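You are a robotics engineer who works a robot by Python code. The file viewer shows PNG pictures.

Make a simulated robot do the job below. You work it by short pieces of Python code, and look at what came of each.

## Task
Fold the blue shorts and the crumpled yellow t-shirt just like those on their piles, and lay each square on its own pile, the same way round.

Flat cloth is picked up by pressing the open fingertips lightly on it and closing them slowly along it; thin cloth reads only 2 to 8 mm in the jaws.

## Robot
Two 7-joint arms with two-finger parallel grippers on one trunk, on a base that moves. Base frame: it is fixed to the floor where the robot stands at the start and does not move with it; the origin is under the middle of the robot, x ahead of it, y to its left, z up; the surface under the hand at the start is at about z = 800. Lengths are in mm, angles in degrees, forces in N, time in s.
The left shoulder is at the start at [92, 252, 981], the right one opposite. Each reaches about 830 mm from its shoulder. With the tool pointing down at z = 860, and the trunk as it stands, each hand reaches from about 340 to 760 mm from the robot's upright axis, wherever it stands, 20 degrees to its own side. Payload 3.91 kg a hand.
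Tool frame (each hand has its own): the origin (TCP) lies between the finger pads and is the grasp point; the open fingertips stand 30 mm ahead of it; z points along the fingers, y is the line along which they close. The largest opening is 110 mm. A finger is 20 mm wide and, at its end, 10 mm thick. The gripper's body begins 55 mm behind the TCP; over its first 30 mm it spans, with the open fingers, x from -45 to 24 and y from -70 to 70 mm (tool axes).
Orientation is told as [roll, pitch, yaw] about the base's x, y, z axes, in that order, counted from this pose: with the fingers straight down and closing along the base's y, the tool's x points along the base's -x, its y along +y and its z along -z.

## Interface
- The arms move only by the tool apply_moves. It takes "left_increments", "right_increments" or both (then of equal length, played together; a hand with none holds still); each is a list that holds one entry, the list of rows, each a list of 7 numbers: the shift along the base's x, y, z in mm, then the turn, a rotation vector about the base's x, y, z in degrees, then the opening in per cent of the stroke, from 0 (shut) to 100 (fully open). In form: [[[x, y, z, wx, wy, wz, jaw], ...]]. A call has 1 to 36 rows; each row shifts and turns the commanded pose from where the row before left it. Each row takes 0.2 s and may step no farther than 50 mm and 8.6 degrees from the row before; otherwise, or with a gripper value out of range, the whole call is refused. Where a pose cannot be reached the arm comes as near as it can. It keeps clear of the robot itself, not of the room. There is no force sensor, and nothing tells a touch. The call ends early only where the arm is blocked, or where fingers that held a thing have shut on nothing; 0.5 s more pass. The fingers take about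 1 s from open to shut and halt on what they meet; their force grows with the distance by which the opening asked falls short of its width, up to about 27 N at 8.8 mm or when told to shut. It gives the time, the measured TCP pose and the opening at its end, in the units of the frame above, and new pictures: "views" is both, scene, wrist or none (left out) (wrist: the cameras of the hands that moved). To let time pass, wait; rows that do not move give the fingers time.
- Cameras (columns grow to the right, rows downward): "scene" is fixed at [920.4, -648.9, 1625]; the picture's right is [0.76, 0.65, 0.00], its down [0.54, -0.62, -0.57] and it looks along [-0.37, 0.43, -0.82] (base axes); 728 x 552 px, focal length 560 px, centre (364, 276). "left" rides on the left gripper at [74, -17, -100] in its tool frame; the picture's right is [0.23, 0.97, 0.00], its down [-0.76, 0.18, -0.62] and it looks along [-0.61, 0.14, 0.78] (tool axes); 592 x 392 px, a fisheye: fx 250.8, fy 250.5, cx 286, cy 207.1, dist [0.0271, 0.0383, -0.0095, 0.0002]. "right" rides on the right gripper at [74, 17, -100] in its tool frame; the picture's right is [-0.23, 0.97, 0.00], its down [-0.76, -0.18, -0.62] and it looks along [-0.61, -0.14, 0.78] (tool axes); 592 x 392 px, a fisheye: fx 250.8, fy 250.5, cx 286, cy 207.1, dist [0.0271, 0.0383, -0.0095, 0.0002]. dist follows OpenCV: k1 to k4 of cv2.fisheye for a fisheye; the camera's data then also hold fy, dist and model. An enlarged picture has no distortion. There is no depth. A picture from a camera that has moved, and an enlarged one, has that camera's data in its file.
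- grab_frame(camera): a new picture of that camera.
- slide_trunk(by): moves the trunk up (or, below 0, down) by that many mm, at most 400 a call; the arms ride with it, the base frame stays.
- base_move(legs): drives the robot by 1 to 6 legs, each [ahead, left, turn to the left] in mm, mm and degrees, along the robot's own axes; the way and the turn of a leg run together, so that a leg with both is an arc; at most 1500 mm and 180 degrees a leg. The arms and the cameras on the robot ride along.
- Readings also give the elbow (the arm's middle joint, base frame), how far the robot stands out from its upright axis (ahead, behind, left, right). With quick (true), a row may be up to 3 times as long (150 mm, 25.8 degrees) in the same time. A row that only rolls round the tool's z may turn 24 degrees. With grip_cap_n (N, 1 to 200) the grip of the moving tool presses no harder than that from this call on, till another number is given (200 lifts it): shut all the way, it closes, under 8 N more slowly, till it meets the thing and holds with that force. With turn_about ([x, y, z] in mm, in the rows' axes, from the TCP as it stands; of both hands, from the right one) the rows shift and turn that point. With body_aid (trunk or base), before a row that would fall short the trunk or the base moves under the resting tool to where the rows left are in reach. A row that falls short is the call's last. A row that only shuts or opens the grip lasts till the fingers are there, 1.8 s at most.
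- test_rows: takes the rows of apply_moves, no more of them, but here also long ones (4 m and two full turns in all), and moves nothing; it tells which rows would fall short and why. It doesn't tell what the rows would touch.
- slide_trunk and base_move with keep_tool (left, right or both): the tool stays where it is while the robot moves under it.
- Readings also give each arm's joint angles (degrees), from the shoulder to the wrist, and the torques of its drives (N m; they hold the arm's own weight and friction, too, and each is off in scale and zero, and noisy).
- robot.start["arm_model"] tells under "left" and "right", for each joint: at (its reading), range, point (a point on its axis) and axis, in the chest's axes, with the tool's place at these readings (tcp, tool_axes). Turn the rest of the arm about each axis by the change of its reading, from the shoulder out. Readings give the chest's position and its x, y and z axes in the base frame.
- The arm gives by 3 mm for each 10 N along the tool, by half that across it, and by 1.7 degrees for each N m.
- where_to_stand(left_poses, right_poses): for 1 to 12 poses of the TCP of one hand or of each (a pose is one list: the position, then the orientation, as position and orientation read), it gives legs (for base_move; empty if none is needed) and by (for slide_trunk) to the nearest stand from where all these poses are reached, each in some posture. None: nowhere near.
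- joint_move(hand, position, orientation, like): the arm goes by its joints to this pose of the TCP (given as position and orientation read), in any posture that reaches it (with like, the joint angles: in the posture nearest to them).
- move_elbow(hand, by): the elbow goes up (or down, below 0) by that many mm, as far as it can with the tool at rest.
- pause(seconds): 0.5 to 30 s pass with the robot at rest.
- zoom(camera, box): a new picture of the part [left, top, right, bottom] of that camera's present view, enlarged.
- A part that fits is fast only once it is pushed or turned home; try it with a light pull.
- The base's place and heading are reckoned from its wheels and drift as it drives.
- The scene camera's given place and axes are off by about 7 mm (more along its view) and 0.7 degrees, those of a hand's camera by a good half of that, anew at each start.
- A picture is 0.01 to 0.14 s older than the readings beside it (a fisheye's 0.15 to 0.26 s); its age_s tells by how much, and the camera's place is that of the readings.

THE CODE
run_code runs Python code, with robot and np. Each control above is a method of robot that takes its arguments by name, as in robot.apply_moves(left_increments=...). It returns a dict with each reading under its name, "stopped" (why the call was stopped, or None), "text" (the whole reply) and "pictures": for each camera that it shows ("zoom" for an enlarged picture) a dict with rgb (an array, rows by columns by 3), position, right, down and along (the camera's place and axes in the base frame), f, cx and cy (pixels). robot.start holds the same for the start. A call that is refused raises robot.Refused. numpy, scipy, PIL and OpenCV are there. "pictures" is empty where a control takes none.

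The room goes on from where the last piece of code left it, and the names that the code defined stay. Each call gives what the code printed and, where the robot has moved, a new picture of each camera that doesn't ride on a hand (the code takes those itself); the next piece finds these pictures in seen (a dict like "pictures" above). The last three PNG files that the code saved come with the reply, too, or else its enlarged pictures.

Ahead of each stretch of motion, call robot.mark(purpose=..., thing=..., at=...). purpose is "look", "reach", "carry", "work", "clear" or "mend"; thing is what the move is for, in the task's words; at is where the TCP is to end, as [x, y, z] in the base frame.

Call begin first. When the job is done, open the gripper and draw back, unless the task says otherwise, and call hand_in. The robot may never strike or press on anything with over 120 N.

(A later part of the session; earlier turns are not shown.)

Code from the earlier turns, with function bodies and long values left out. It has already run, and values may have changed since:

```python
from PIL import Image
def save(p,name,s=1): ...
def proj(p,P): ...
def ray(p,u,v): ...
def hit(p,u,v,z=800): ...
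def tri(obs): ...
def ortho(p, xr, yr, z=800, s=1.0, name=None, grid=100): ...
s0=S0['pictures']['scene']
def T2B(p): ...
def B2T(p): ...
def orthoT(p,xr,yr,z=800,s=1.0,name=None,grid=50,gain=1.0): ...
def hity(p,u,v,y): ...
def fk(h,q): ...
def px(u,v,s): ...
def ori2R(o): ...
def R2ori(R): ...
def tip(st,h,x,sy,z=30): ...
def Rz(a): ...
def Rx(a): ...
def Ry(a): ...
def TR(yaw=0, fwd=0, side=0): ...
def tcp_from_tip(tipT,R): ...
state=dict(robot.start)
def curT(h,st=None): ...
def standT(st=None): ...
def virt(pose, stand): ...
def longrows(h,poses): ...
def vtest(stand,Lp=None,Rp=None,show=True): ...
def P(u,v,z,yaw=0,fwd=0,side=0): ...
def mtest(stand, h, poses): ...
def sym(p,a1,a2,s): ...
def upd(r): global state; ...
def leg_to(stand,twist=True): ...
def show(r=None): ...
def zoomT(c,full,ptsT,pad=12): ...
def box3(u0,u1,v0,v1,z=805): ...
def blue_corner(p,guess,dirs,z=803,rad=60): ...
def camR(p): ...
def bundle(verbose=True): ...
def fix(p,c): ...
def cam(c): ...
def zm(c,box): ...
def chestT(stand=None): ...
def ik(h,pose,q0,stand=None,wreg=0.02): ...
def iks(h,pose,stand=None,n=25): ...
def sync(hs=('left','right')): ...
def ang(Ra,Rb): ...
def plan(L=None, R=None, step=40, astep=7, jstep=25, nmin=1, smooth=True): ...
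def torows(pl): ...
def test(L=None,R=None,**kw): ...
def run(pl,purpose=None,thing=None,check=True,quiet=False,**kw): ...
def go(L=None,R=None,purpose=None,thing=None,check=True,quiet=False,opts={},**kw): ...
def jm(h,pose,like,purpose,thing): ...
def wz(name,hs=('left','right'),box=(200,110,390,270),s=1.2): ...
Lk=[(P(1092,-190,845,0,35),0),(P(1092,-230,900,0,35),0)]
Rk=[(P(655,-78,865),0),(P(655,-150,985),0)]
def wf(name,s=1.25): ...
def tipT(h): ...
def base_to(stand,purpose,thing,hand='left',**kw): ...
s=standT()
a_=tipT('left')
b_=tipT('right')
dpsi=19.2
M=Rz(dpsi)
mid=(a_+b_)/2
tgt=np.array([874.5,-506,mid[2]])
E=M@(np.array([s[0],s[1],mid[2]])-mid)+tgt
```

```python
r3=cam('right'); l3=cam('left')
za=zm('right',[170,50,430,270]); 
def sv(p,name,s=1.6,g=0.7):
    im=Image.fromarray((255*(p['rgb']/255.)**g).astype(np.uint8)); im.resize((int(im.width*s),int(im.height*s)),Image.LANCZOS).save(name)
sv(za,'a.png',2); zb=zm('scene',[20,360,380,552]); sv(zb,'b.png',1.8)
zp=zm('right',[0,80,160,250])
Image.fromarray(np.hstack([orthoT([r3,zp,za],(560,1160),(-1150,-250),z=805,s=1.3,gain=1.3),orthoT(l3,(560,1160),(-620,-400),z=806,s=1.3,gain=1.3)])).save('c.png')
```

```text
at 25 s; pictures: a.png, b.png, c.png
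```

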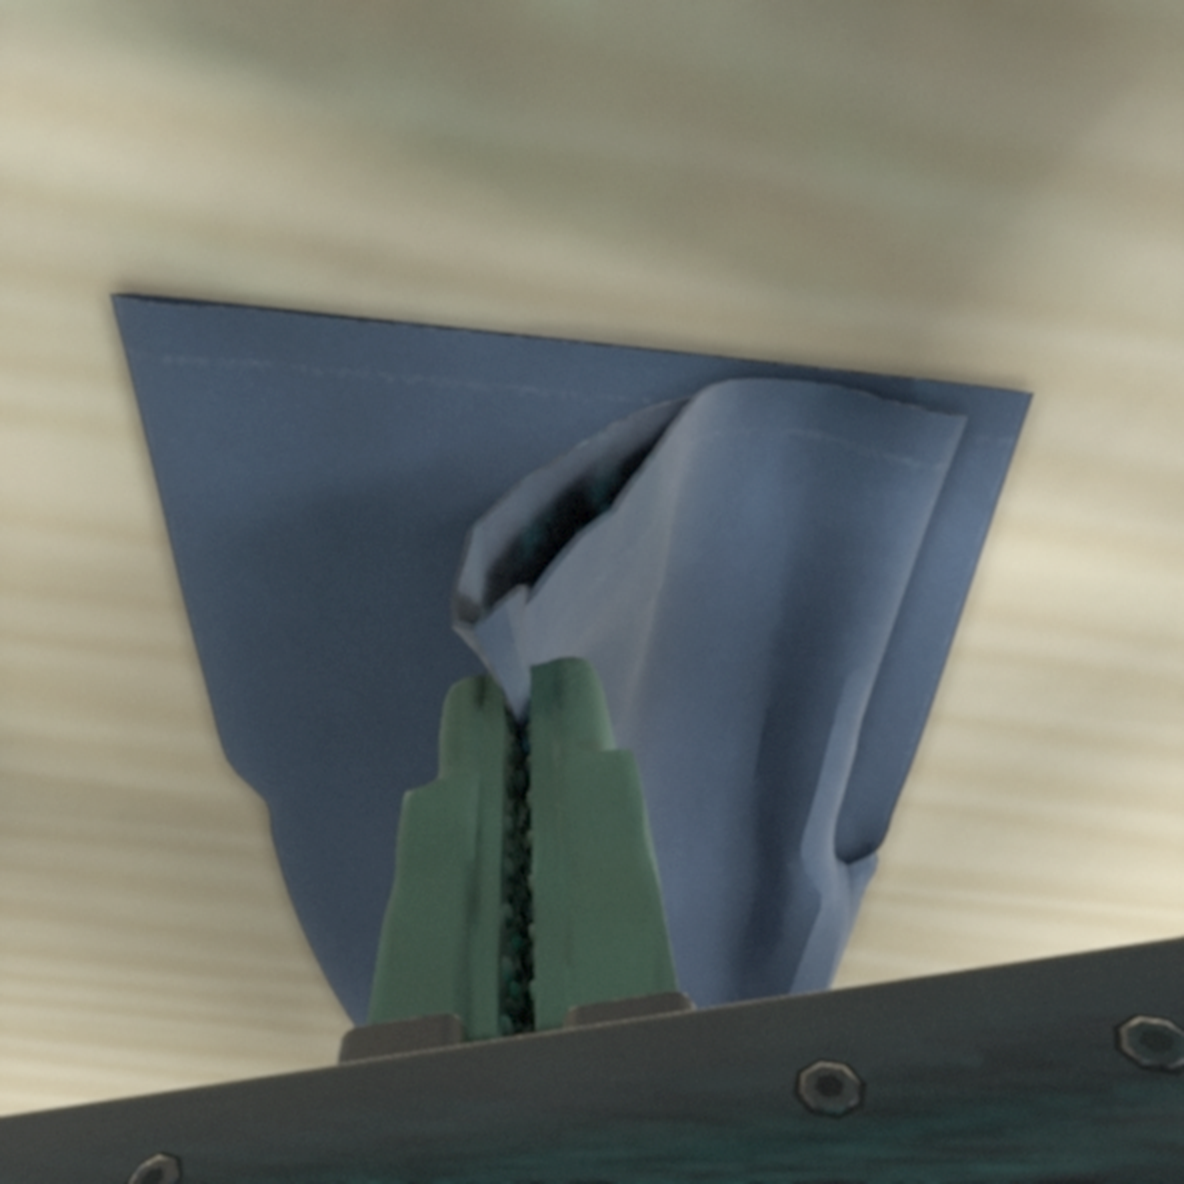

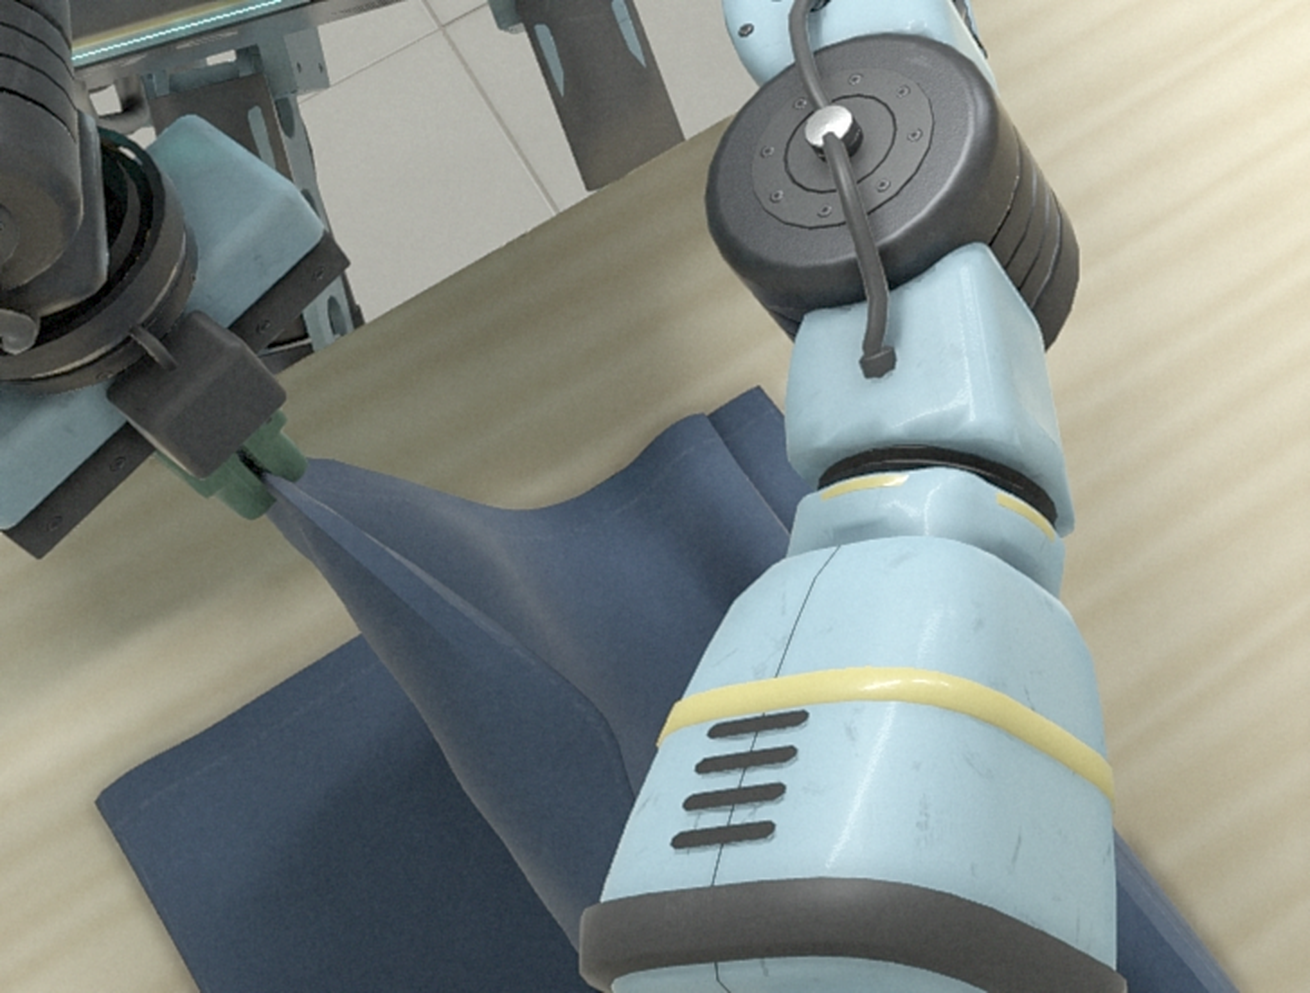

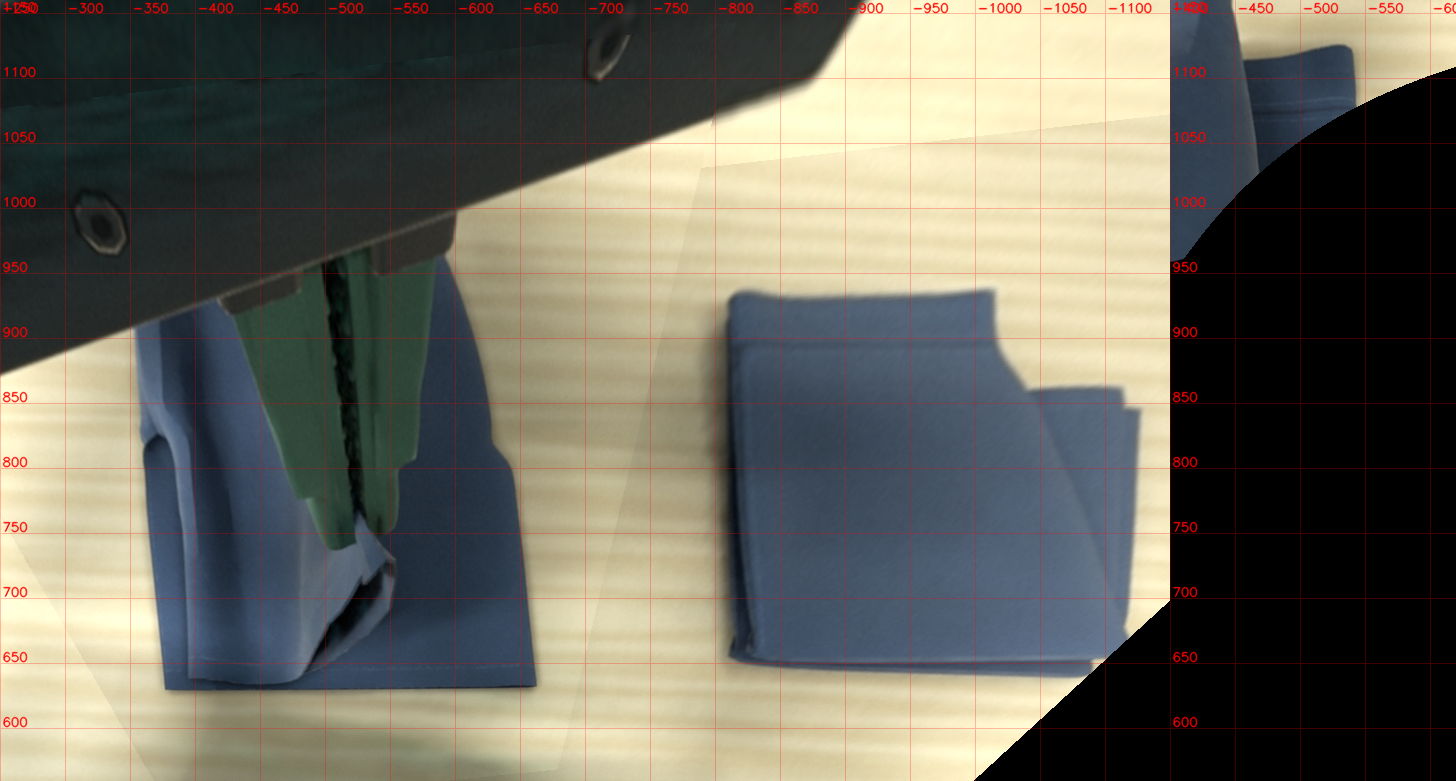

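```python
for fw,sd in((35,0),(40,10),(42,15),(40,20),(44,20)):
    Lk=[(P(1092,-502,865,8,fw-3,sd/2),0),(P(1090,-520,826,0,fw,sd),0)]
    Rk=[(P(654,-612,900,10,0,15),0),(P(653,-650,818,5,0,30),0)]
    print(fw,sd,end=' '); test(Lk,Rk,step=30)
```

```text
35 0 9 rows: every row is in reach
40 10 9 rows: every row is in reach
42 15 9 rows: every row is in reach
40 20 9 rows: every row is in reach
44 20 9 rows: every row is in reach
at 25 s; pictures: scene
```

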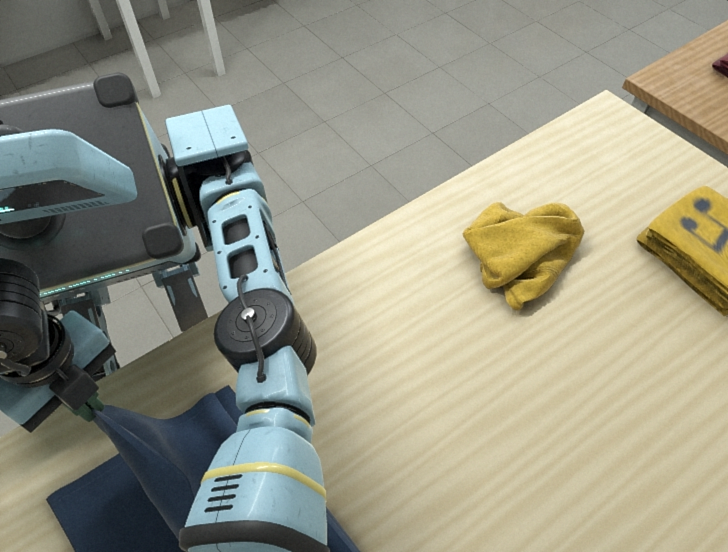

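```python
Lk=[(P(1092,-502,865,8,36,9),0),(P(1090,-518,828,0,38,18),0)]
Rk=[(P(654,-610,900,10,0,15),0),(P(652,-645,822,5,0,30),0)]
go(Lk,Rk,purpose='work',thing='blue shorts',step=25)
wf('a.png'); wz('b.png',box=(150,40,430,290)); sv(zm('scene',[0,360,380,552]),'c.png',1.8)
```

```text
27.1 left tip [1090.  -517.3  828.5] err [0.1 0.8 0.6] 0.3 w 6.5 q [131.1, -7.0, -108.4, 21.5, -109.5, 71.2, -135.8] tq [21.66, 0.87, 3.51, -2.81]
27.1 right tip [ 651.5 -643.8  822.9] err [-0.6  1.3  1. ] 0.3 w 2.4 q [130.1, 45.6, -88.5, 117.5, 113.0, -69.3, 48.6] tq [9.84, -0.68, 7.37, -0.35]
at 27 s; pictures: scene, a.png, b.png, c.png
```

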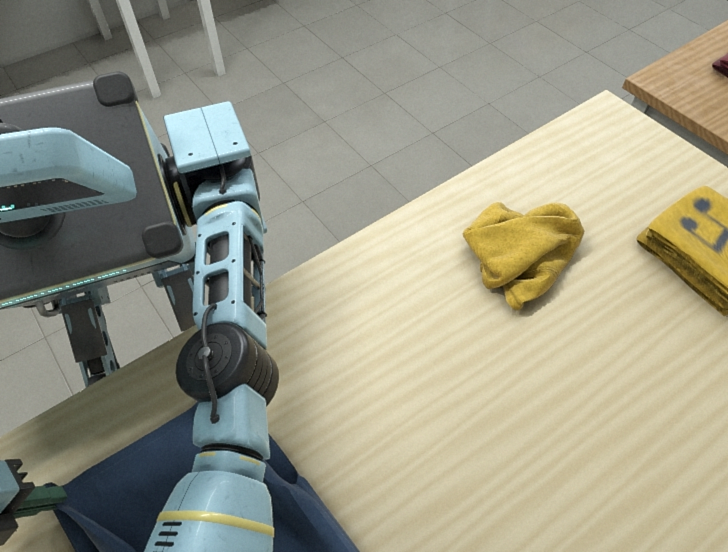

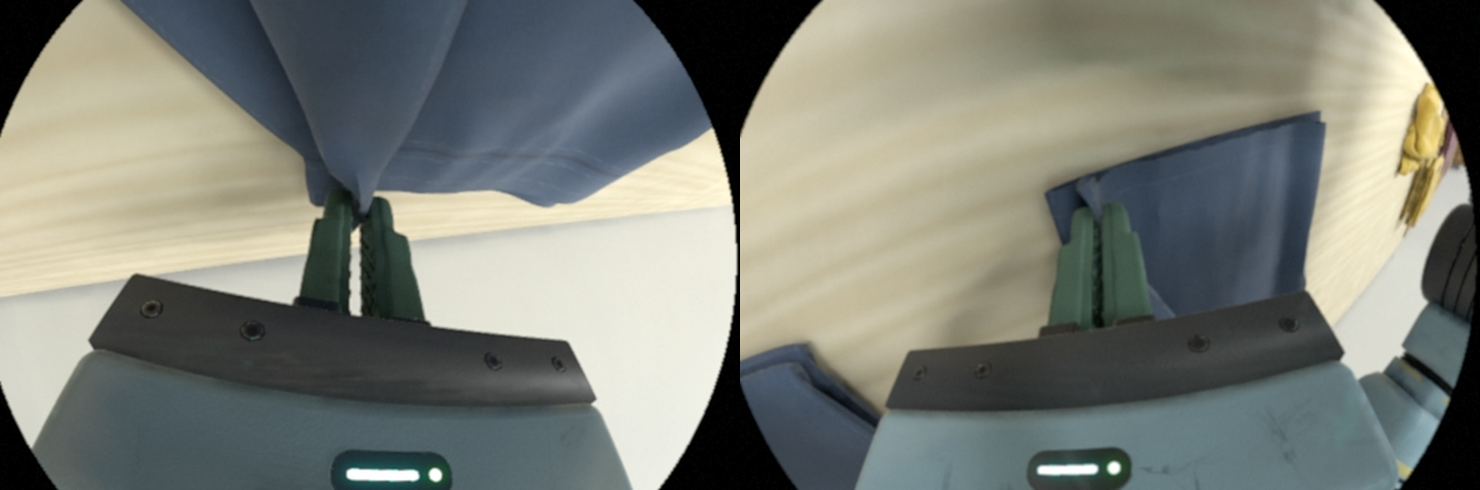

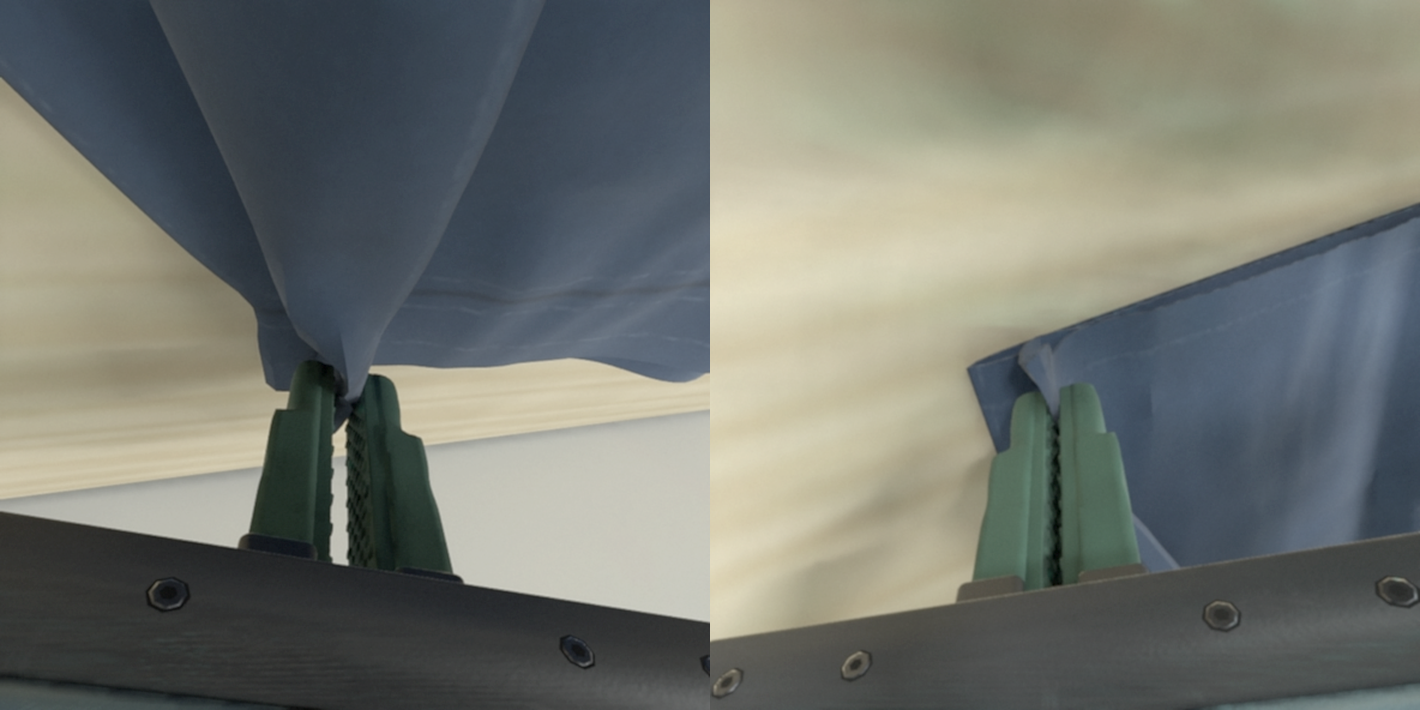

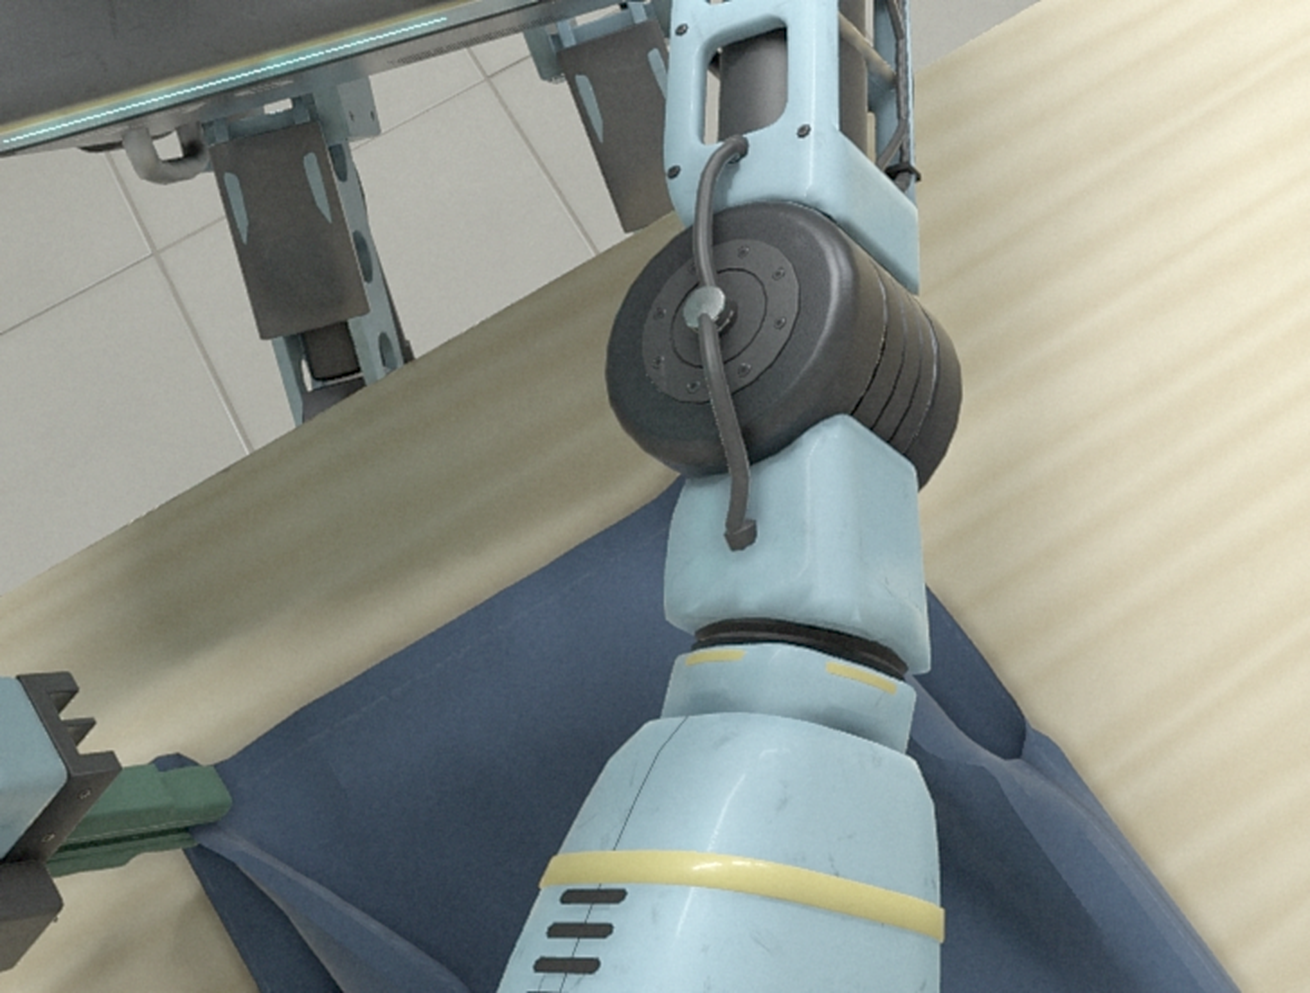

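```python
Lk=[(P(1090,-521,826,0,38,18),26),(P(1086,-552,832,0,40,18),30)]
Rk=[(P(652,-648,818,5,0,30),26),(P(652,-680,820,5,0,28),30)]
go(Lk,Rk,purpose='clear',thing='blue shorts',step=12,jstep=12)
wf('a.png'); sv(zm('scene',[0,360,380,552]),'c.png',1.8)
```

```text
Traceback (most recent call last):
  File "code26", line 4, in <module>
    go(Lk,Rk,purpose='clear',thing='blue shorts',step=12,jstep=12)
    ~~^^^^^^^^^^^^^^^^^^^^^^^^^^^^^^^^^^^^^^^^^^^^^^^^^^^^^^^^^^^^
  File "code16", line 47, in go
    return run(plan(L,R,**kw),purpose,thing,check,quiet,**opts)
  File "code16", line 38, in run
    if 'every row is in reach' not in t: raise RuntimeError('NOT MOVED: '+t)
                                         ^^^^^^^^^^^^^^^^^^^^^^^^^^^^^^^^^^^
RuntimeError: NOT MOVED: left hand would fall short: row 5 (row 5: the arm is stretched; short by 13.0 mm and 1.0 degrees; the last pose is in reach with the trunk moved by -50.0 mm; with body_aid the robot looks for a place from which the rows are in reach)
at 27 s; pictures: scene
```

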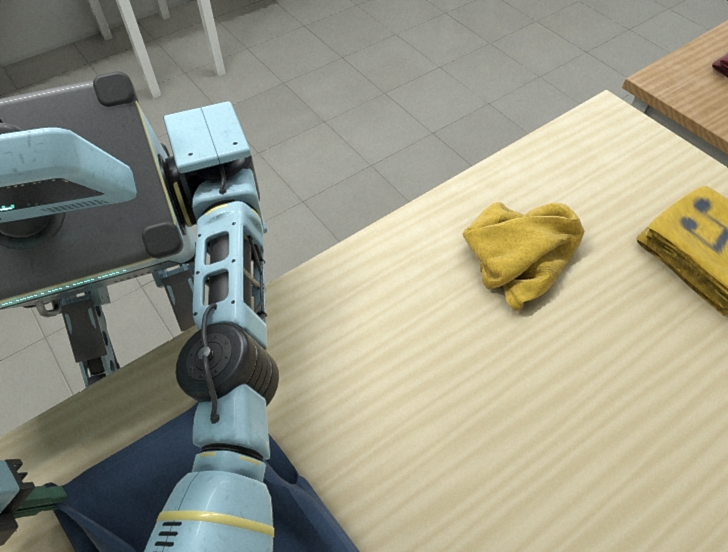

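```python
Lk=[(P(1090,-521,826,0,39,16),26),(P(1084,-550,832,0,41,6),30)]
go(Lk,Rk,purpose='clear',thing='blue shorts',step=12,jstep=12)
wf('a.png'); sv(zm('scene',[0,360,380,552]),'c.png',1.8)
```

```text
28.7 left tip [1084.1 -549.7  832.6] err [0.  0.4 0.6] 0.2 w 29.6 q [133.4, 0.4, -106.5, 38.1, -110.8, 65.9, -120.8] tq [21.64, 1.1, 5.74, -2.67]
28.7 right tip [ 651.8 -679.2  820. ] err [-0.2  0.7 -0.1] 0.3 w 28.9 q [129.5, 49.5, -87.9, 116.5, 113.5, -72.6, 44.2] tq [9.92, -0.58, 8.04, -0.49]
at 29 s; pictures: scene, a.png, c.png
```

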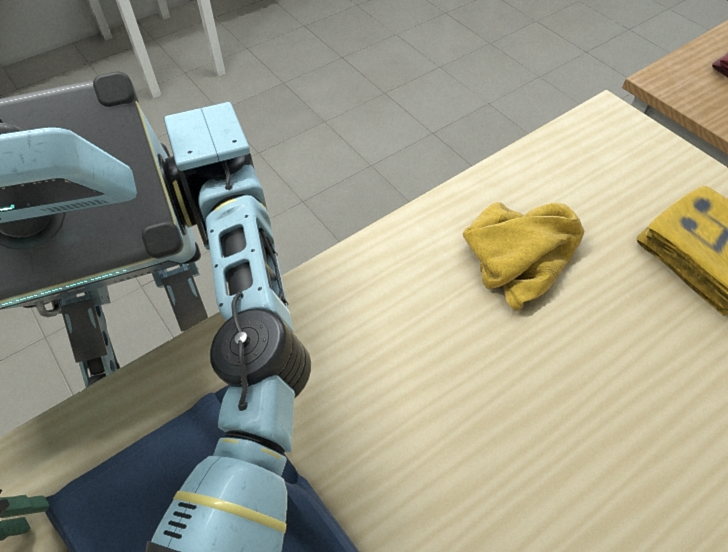

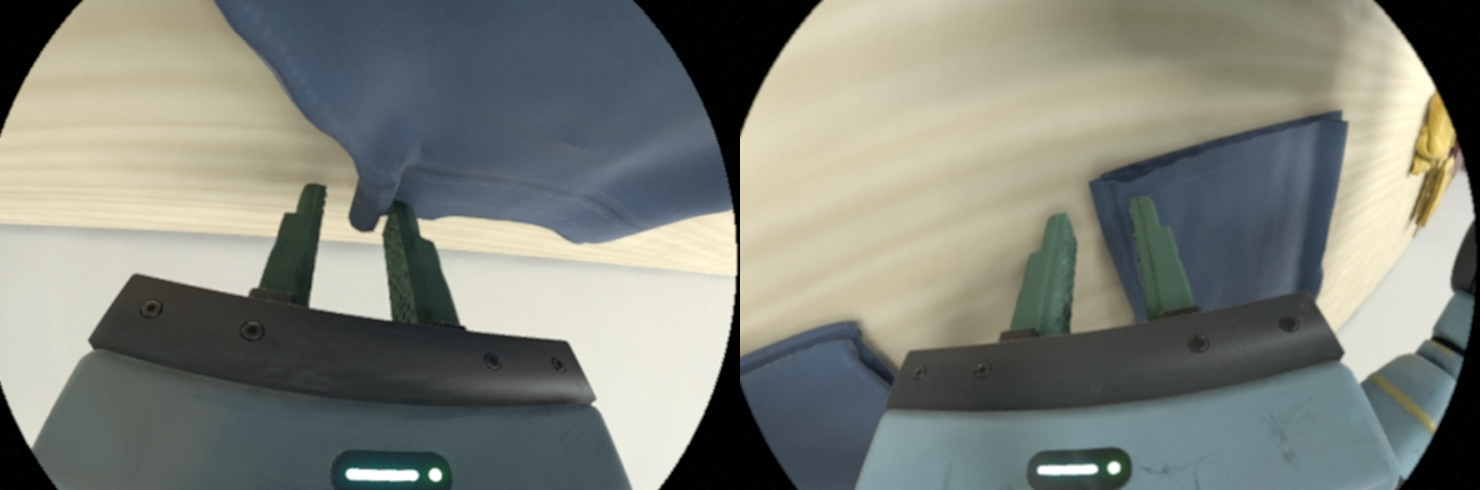

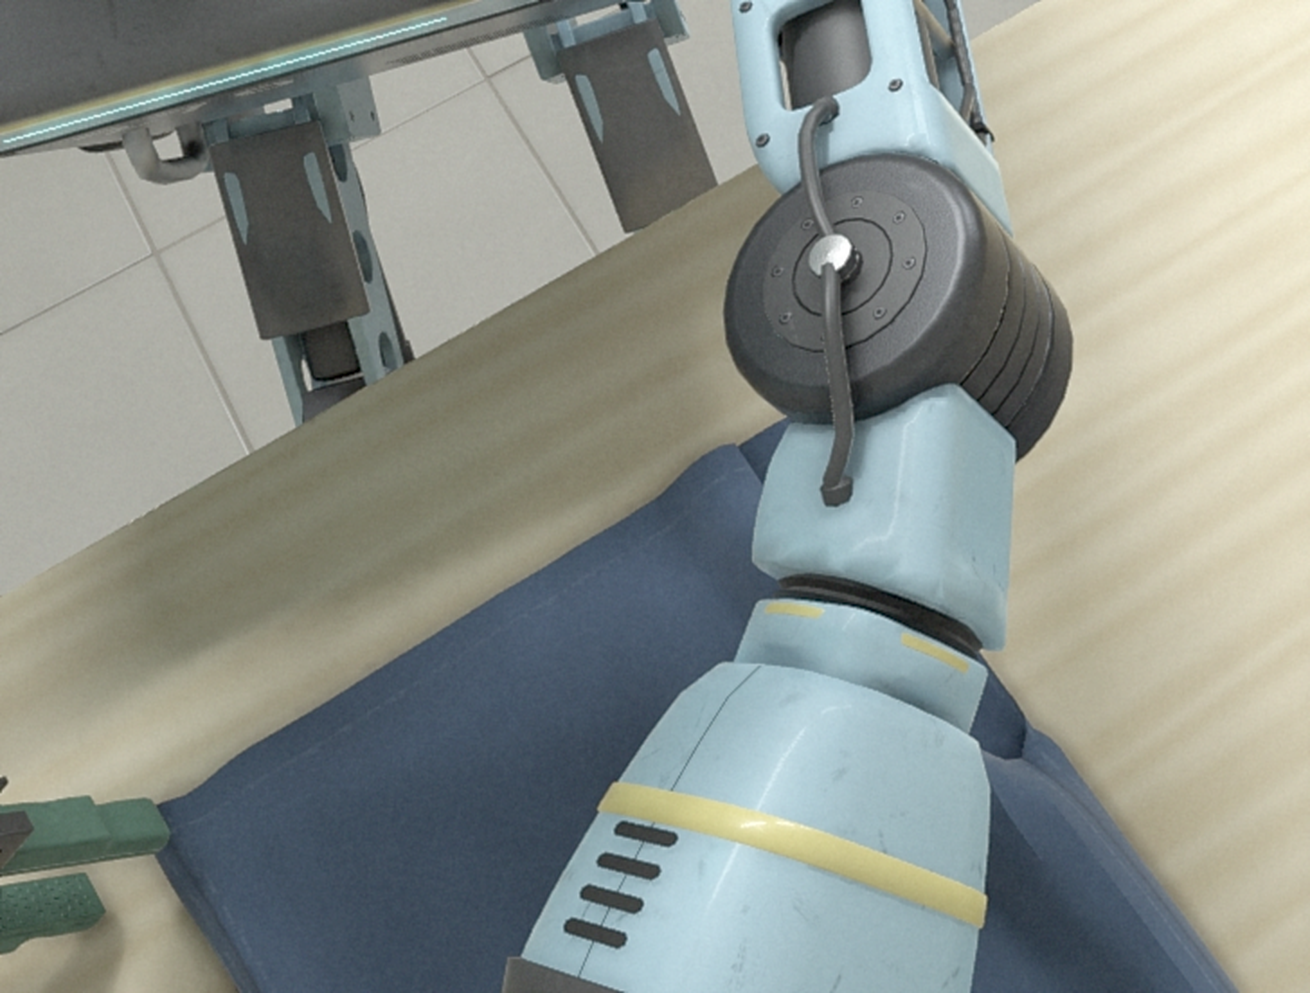

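```python
Lk=[(P(1076,-575,838,0,41,0),30),(P(1030,-560,920,15,30,0),45),(P(850,-400,980,90,0,0),70)]
Rk=[(P(654,-695,832,5,0,24),30),(P(690,-715,900,15,0,15),45),(P(835,-640,980,90,0,0),70)]
if test(Lk,Rk,step=40,astep=8):
    go(Lk,Rk,purpose='reach',thing='blue shorts',step=40,astep=8)
    l4=cam('left'); r4=cam('right'); s4=cam('scene'); wf('a.png')
    Image.fromarray(np.hstack([orthoT(x,(560,1160),(-720,-280),z=808,s=1.2,gain=1.3) for x in(l4,r4,s4)])).save('b.png')
print([B2T(hit(s0,u,v,0)).round() for u,v in((155,95),(220,72),(105,37))])
```

```text
15 rows: every row is in reach
32.2 left tip [ 850.3 -398.9  980.3] err [0.2 1.1 0.3] 0.3 w 69.4 q [149.8, 34.9, -86.6, 84.0, -72.4, 108.0, -22.0] tq [16.7, -1.53, 8.44, -2.04]
32.2 right tip [ 834.3 -638.1  980.5] err [-0.7  2.   0.5] 0.2 w 69.0 q [146.8, 2.9, -83.1, 51.8, 101.3, -108.4, -53.3] tq [13.78, 3.45, 5.56, -1.3]
[array([-1235.,    75.,     0.]), array([-1210.,   394.,     0.]), array([-1808.,    69.,     0.])]
at 32 s; pictures: scene, a.png, b.png
```

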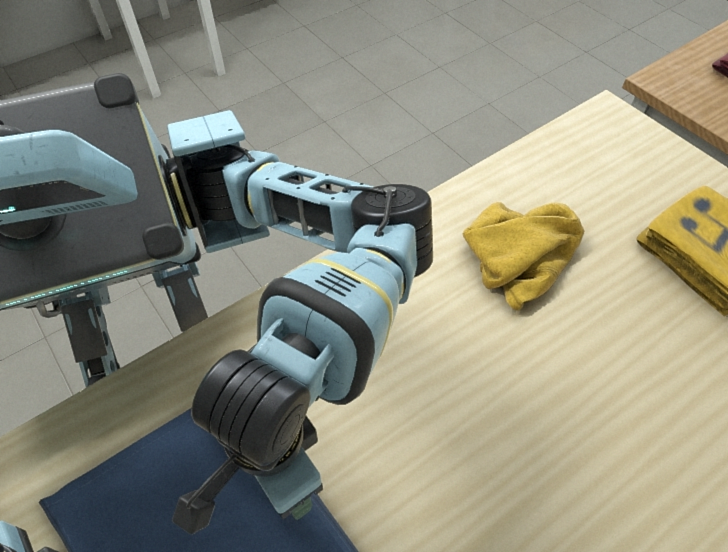

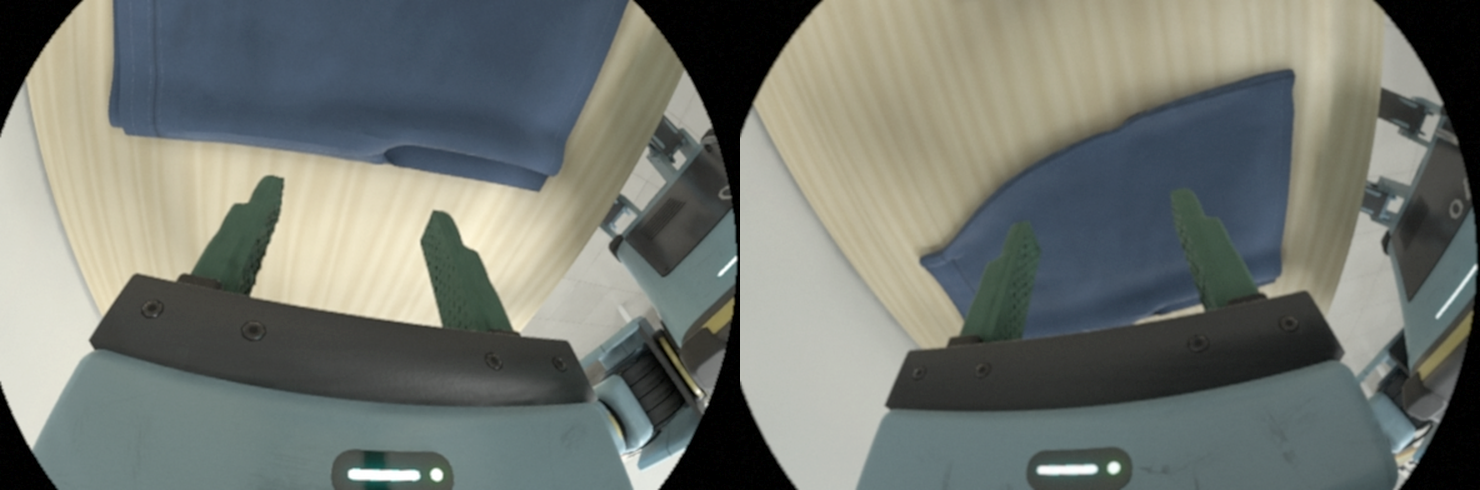

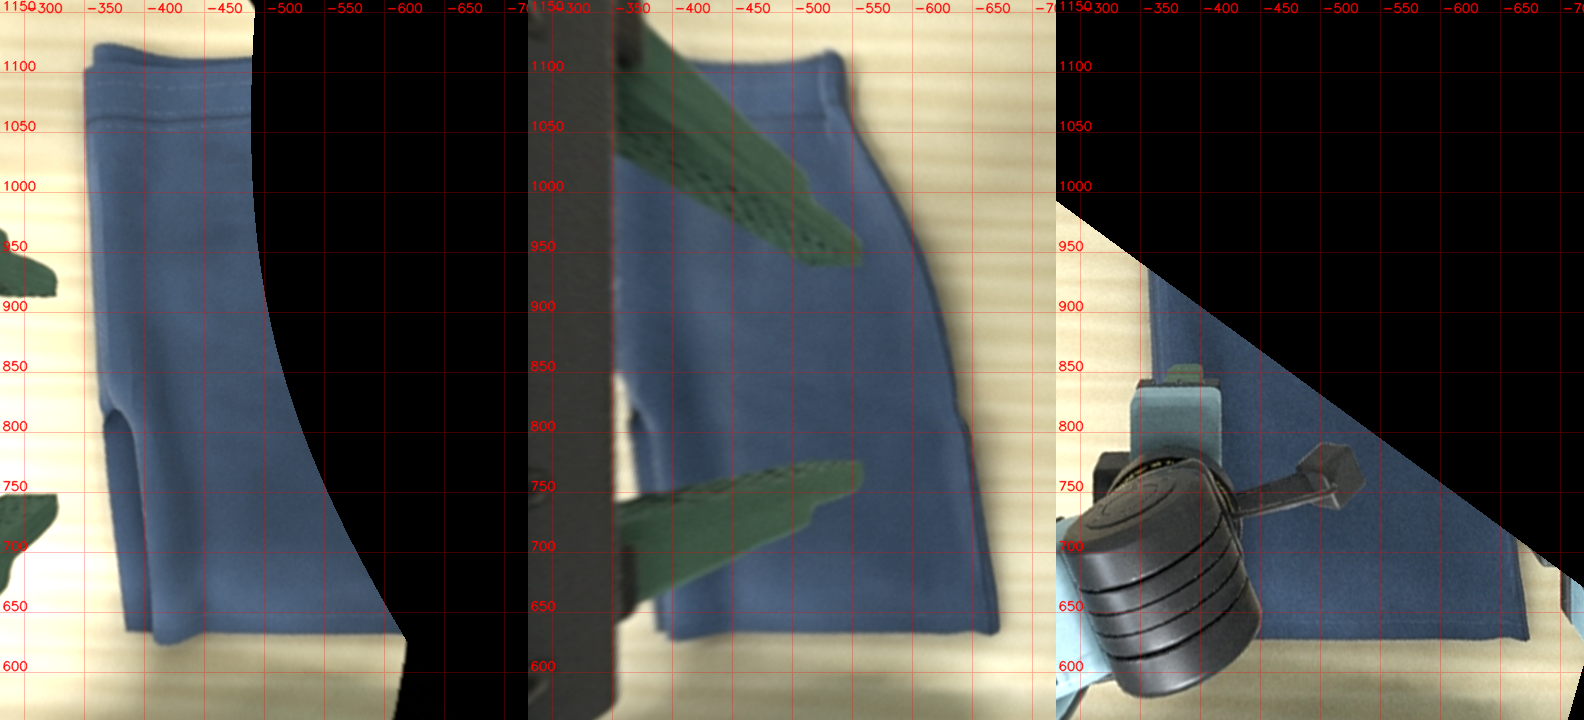

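```python
sv(zm('left',[280,70,470,170]),'a.png',1.8,0.6); sv(zm('right',[380,150,470,270]),'b.png',1.8,0.6); sv(zm('right',[130,130,260,260]),'c.png',1.5,0.6)
```

```text
at 32 s; pictures: a.png, b.png, c.png
```

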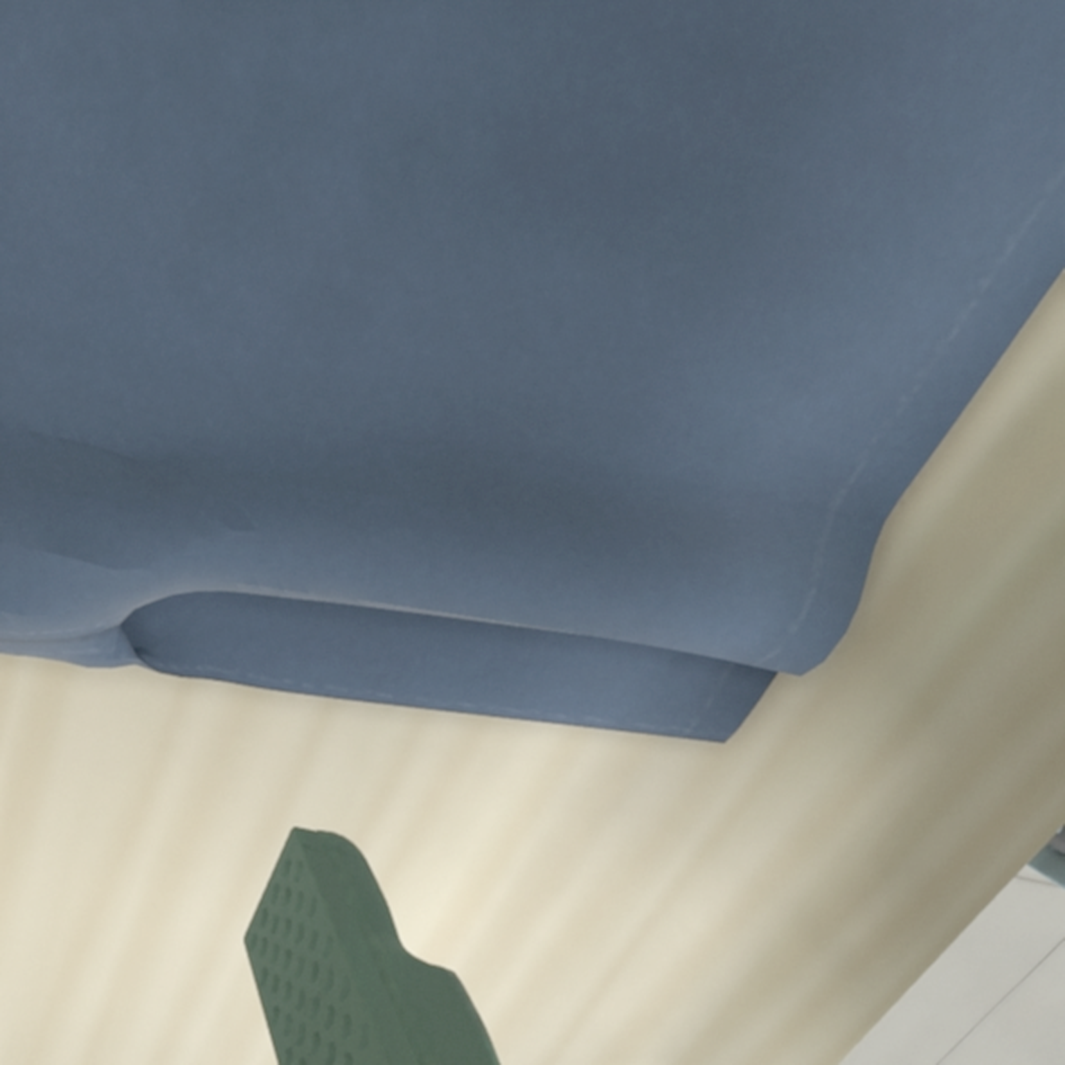

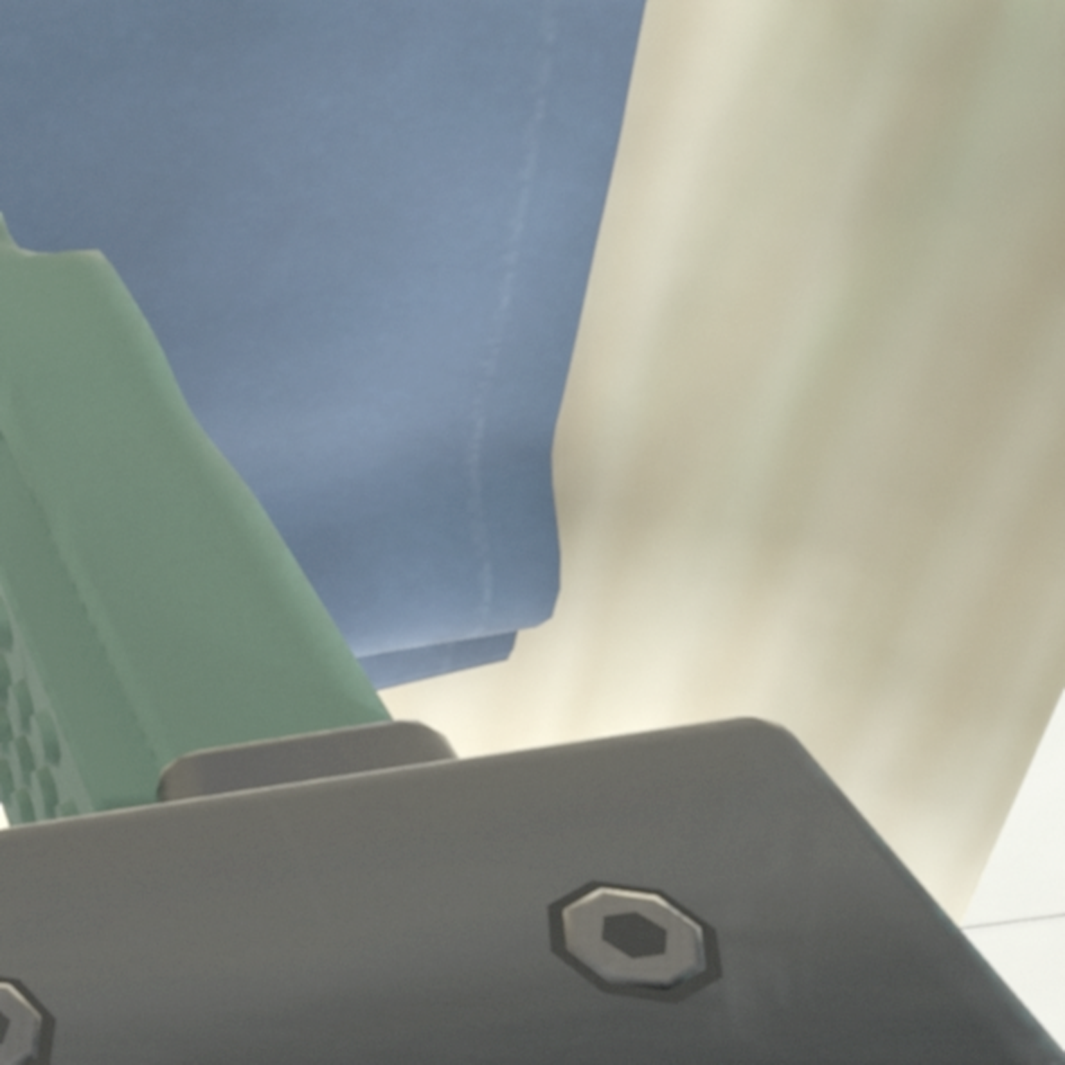

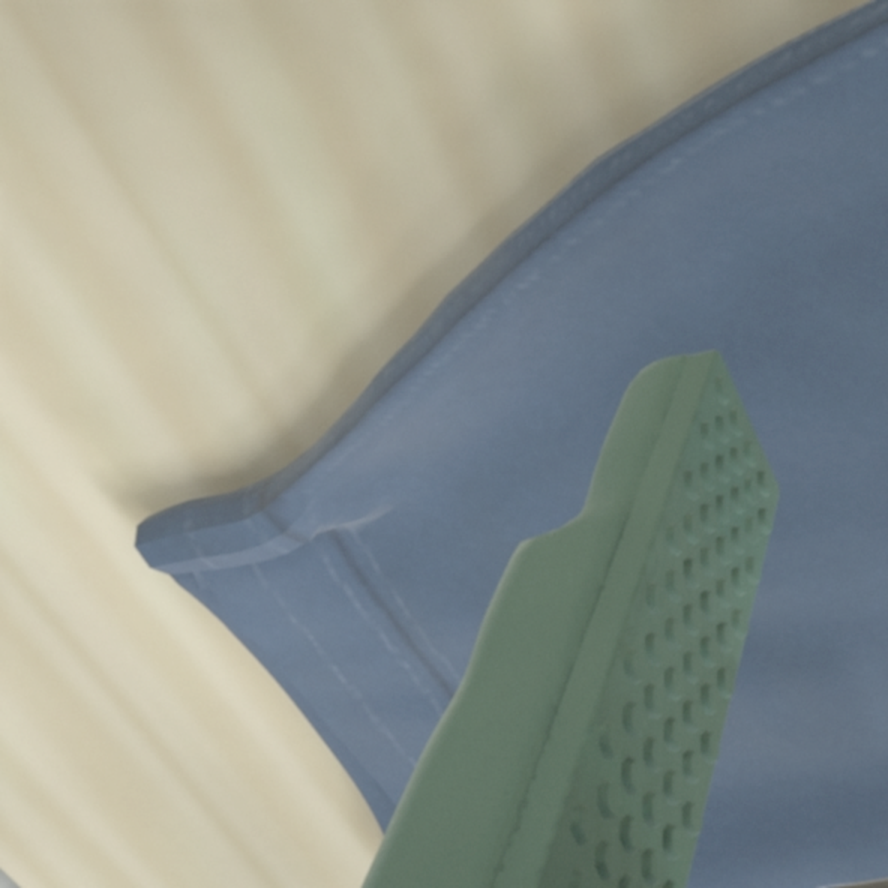

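```python
Lk=[(P(842,-412,830,90),70),(P(842,-412,804,90),70)]
Rk=[(P(842,-605,830,90),70),(P(842,-605,803,90),70)]
go(Lk,Rk,purpose='reach',thing='blue shorts',step=28)
wz('a.png',box=(170,90,420,290))
```

```text
34.1 left tip [ 842.6 -411.4  808.5] err [0.5 0.7 4.5] 0.4 w 69.4 q [133.5, 39.0, -92.0, 97.4, -84.6, 91.4, -16.0] tq [12.85, -0.64, 5.94, -0.75]
34.1 right tip [ 840.9 -603.5  804.3] err [-1.2  1.6  1.3] 0.3 w 68.7 q [131.3, 4.1, -90.4, 64.3, 94.0, -91.8, -45.1] tq [12.91, 1.64, 6.62, -0.56]
at 34 s; pictures: scene, a.png
```

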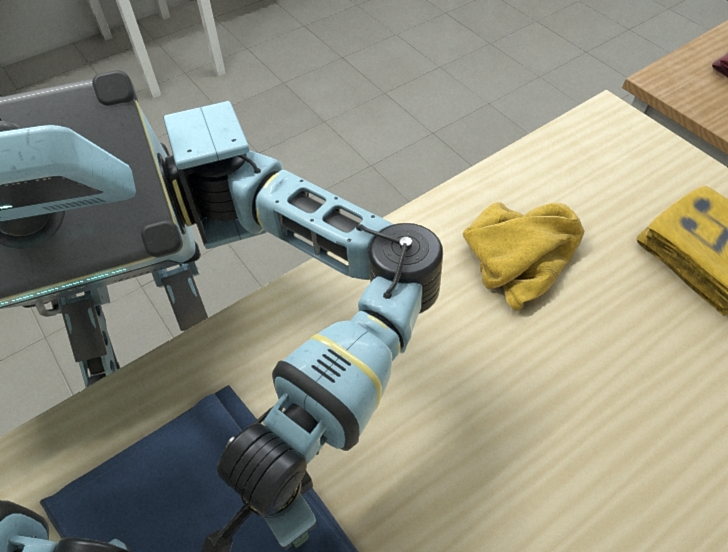

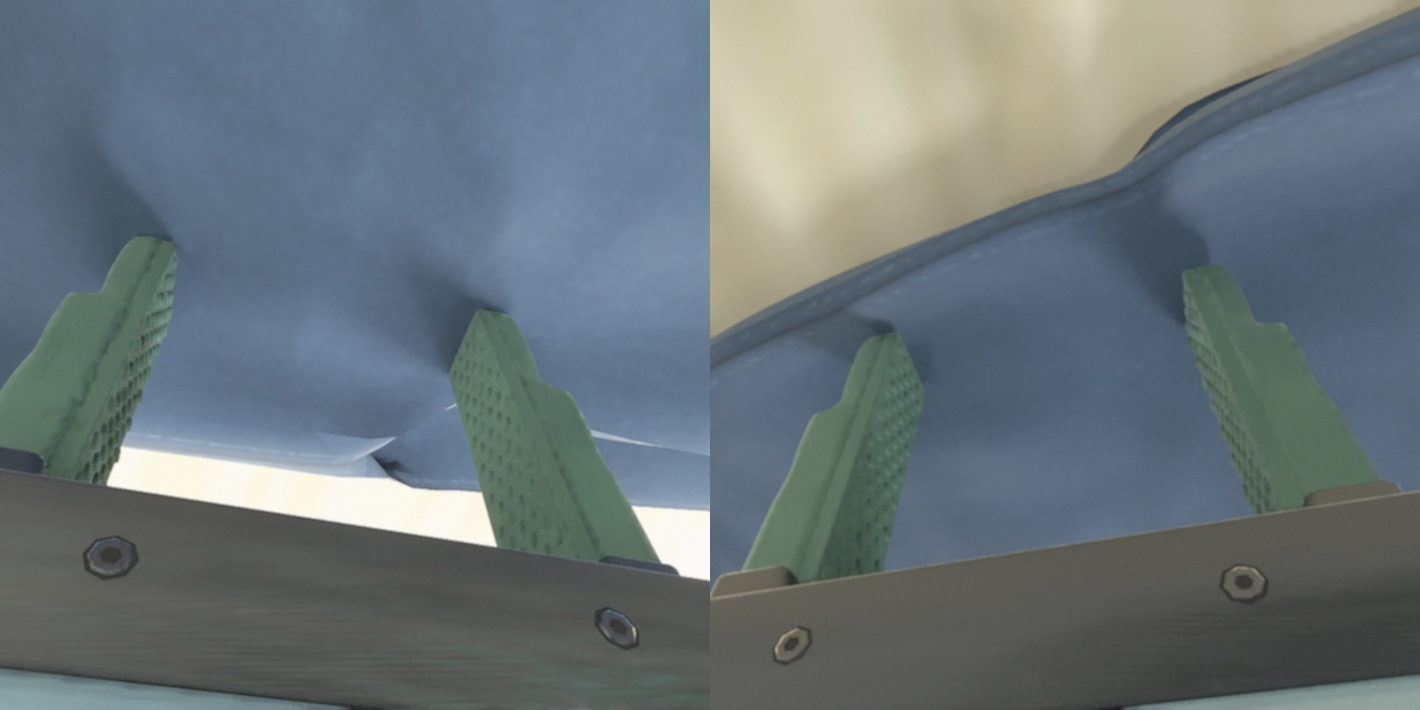

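```python
Lk=[(P(842,-412,805.5,90),70),(P(842,-412,805.5,90),30)]
Rk=[(P(843,-606,801,90),70),(P(843,-606,801,90),30)]
go(Lk,Rk,purpose='work',thing='blue shorts',step=3,jstep=5,smooth=False)
wz('a.png',box=(170,60,420,290))
```

```text
37.2 left tip [ 842.9 -411.4  808.7] err [1.  0.7 3.2] 0.1 w 30.6 q [133.4, 38.8, -91.8, 97.0, -84.3, 91.7, -16.5] tq [14.2, 0.05, 6.84, -0.79]
37.2 right tip [ 842.  -604.3  803.4] err [-1.2  1.7  2.4] 0.3 w 29.9 q [131.1, 4.1, -90.3, 64.0, 93.9, -91.8, -45.3] tq [12.51, 2.02, 5.98, -1.12]
at 37 s; pictures: scene, a.png
```

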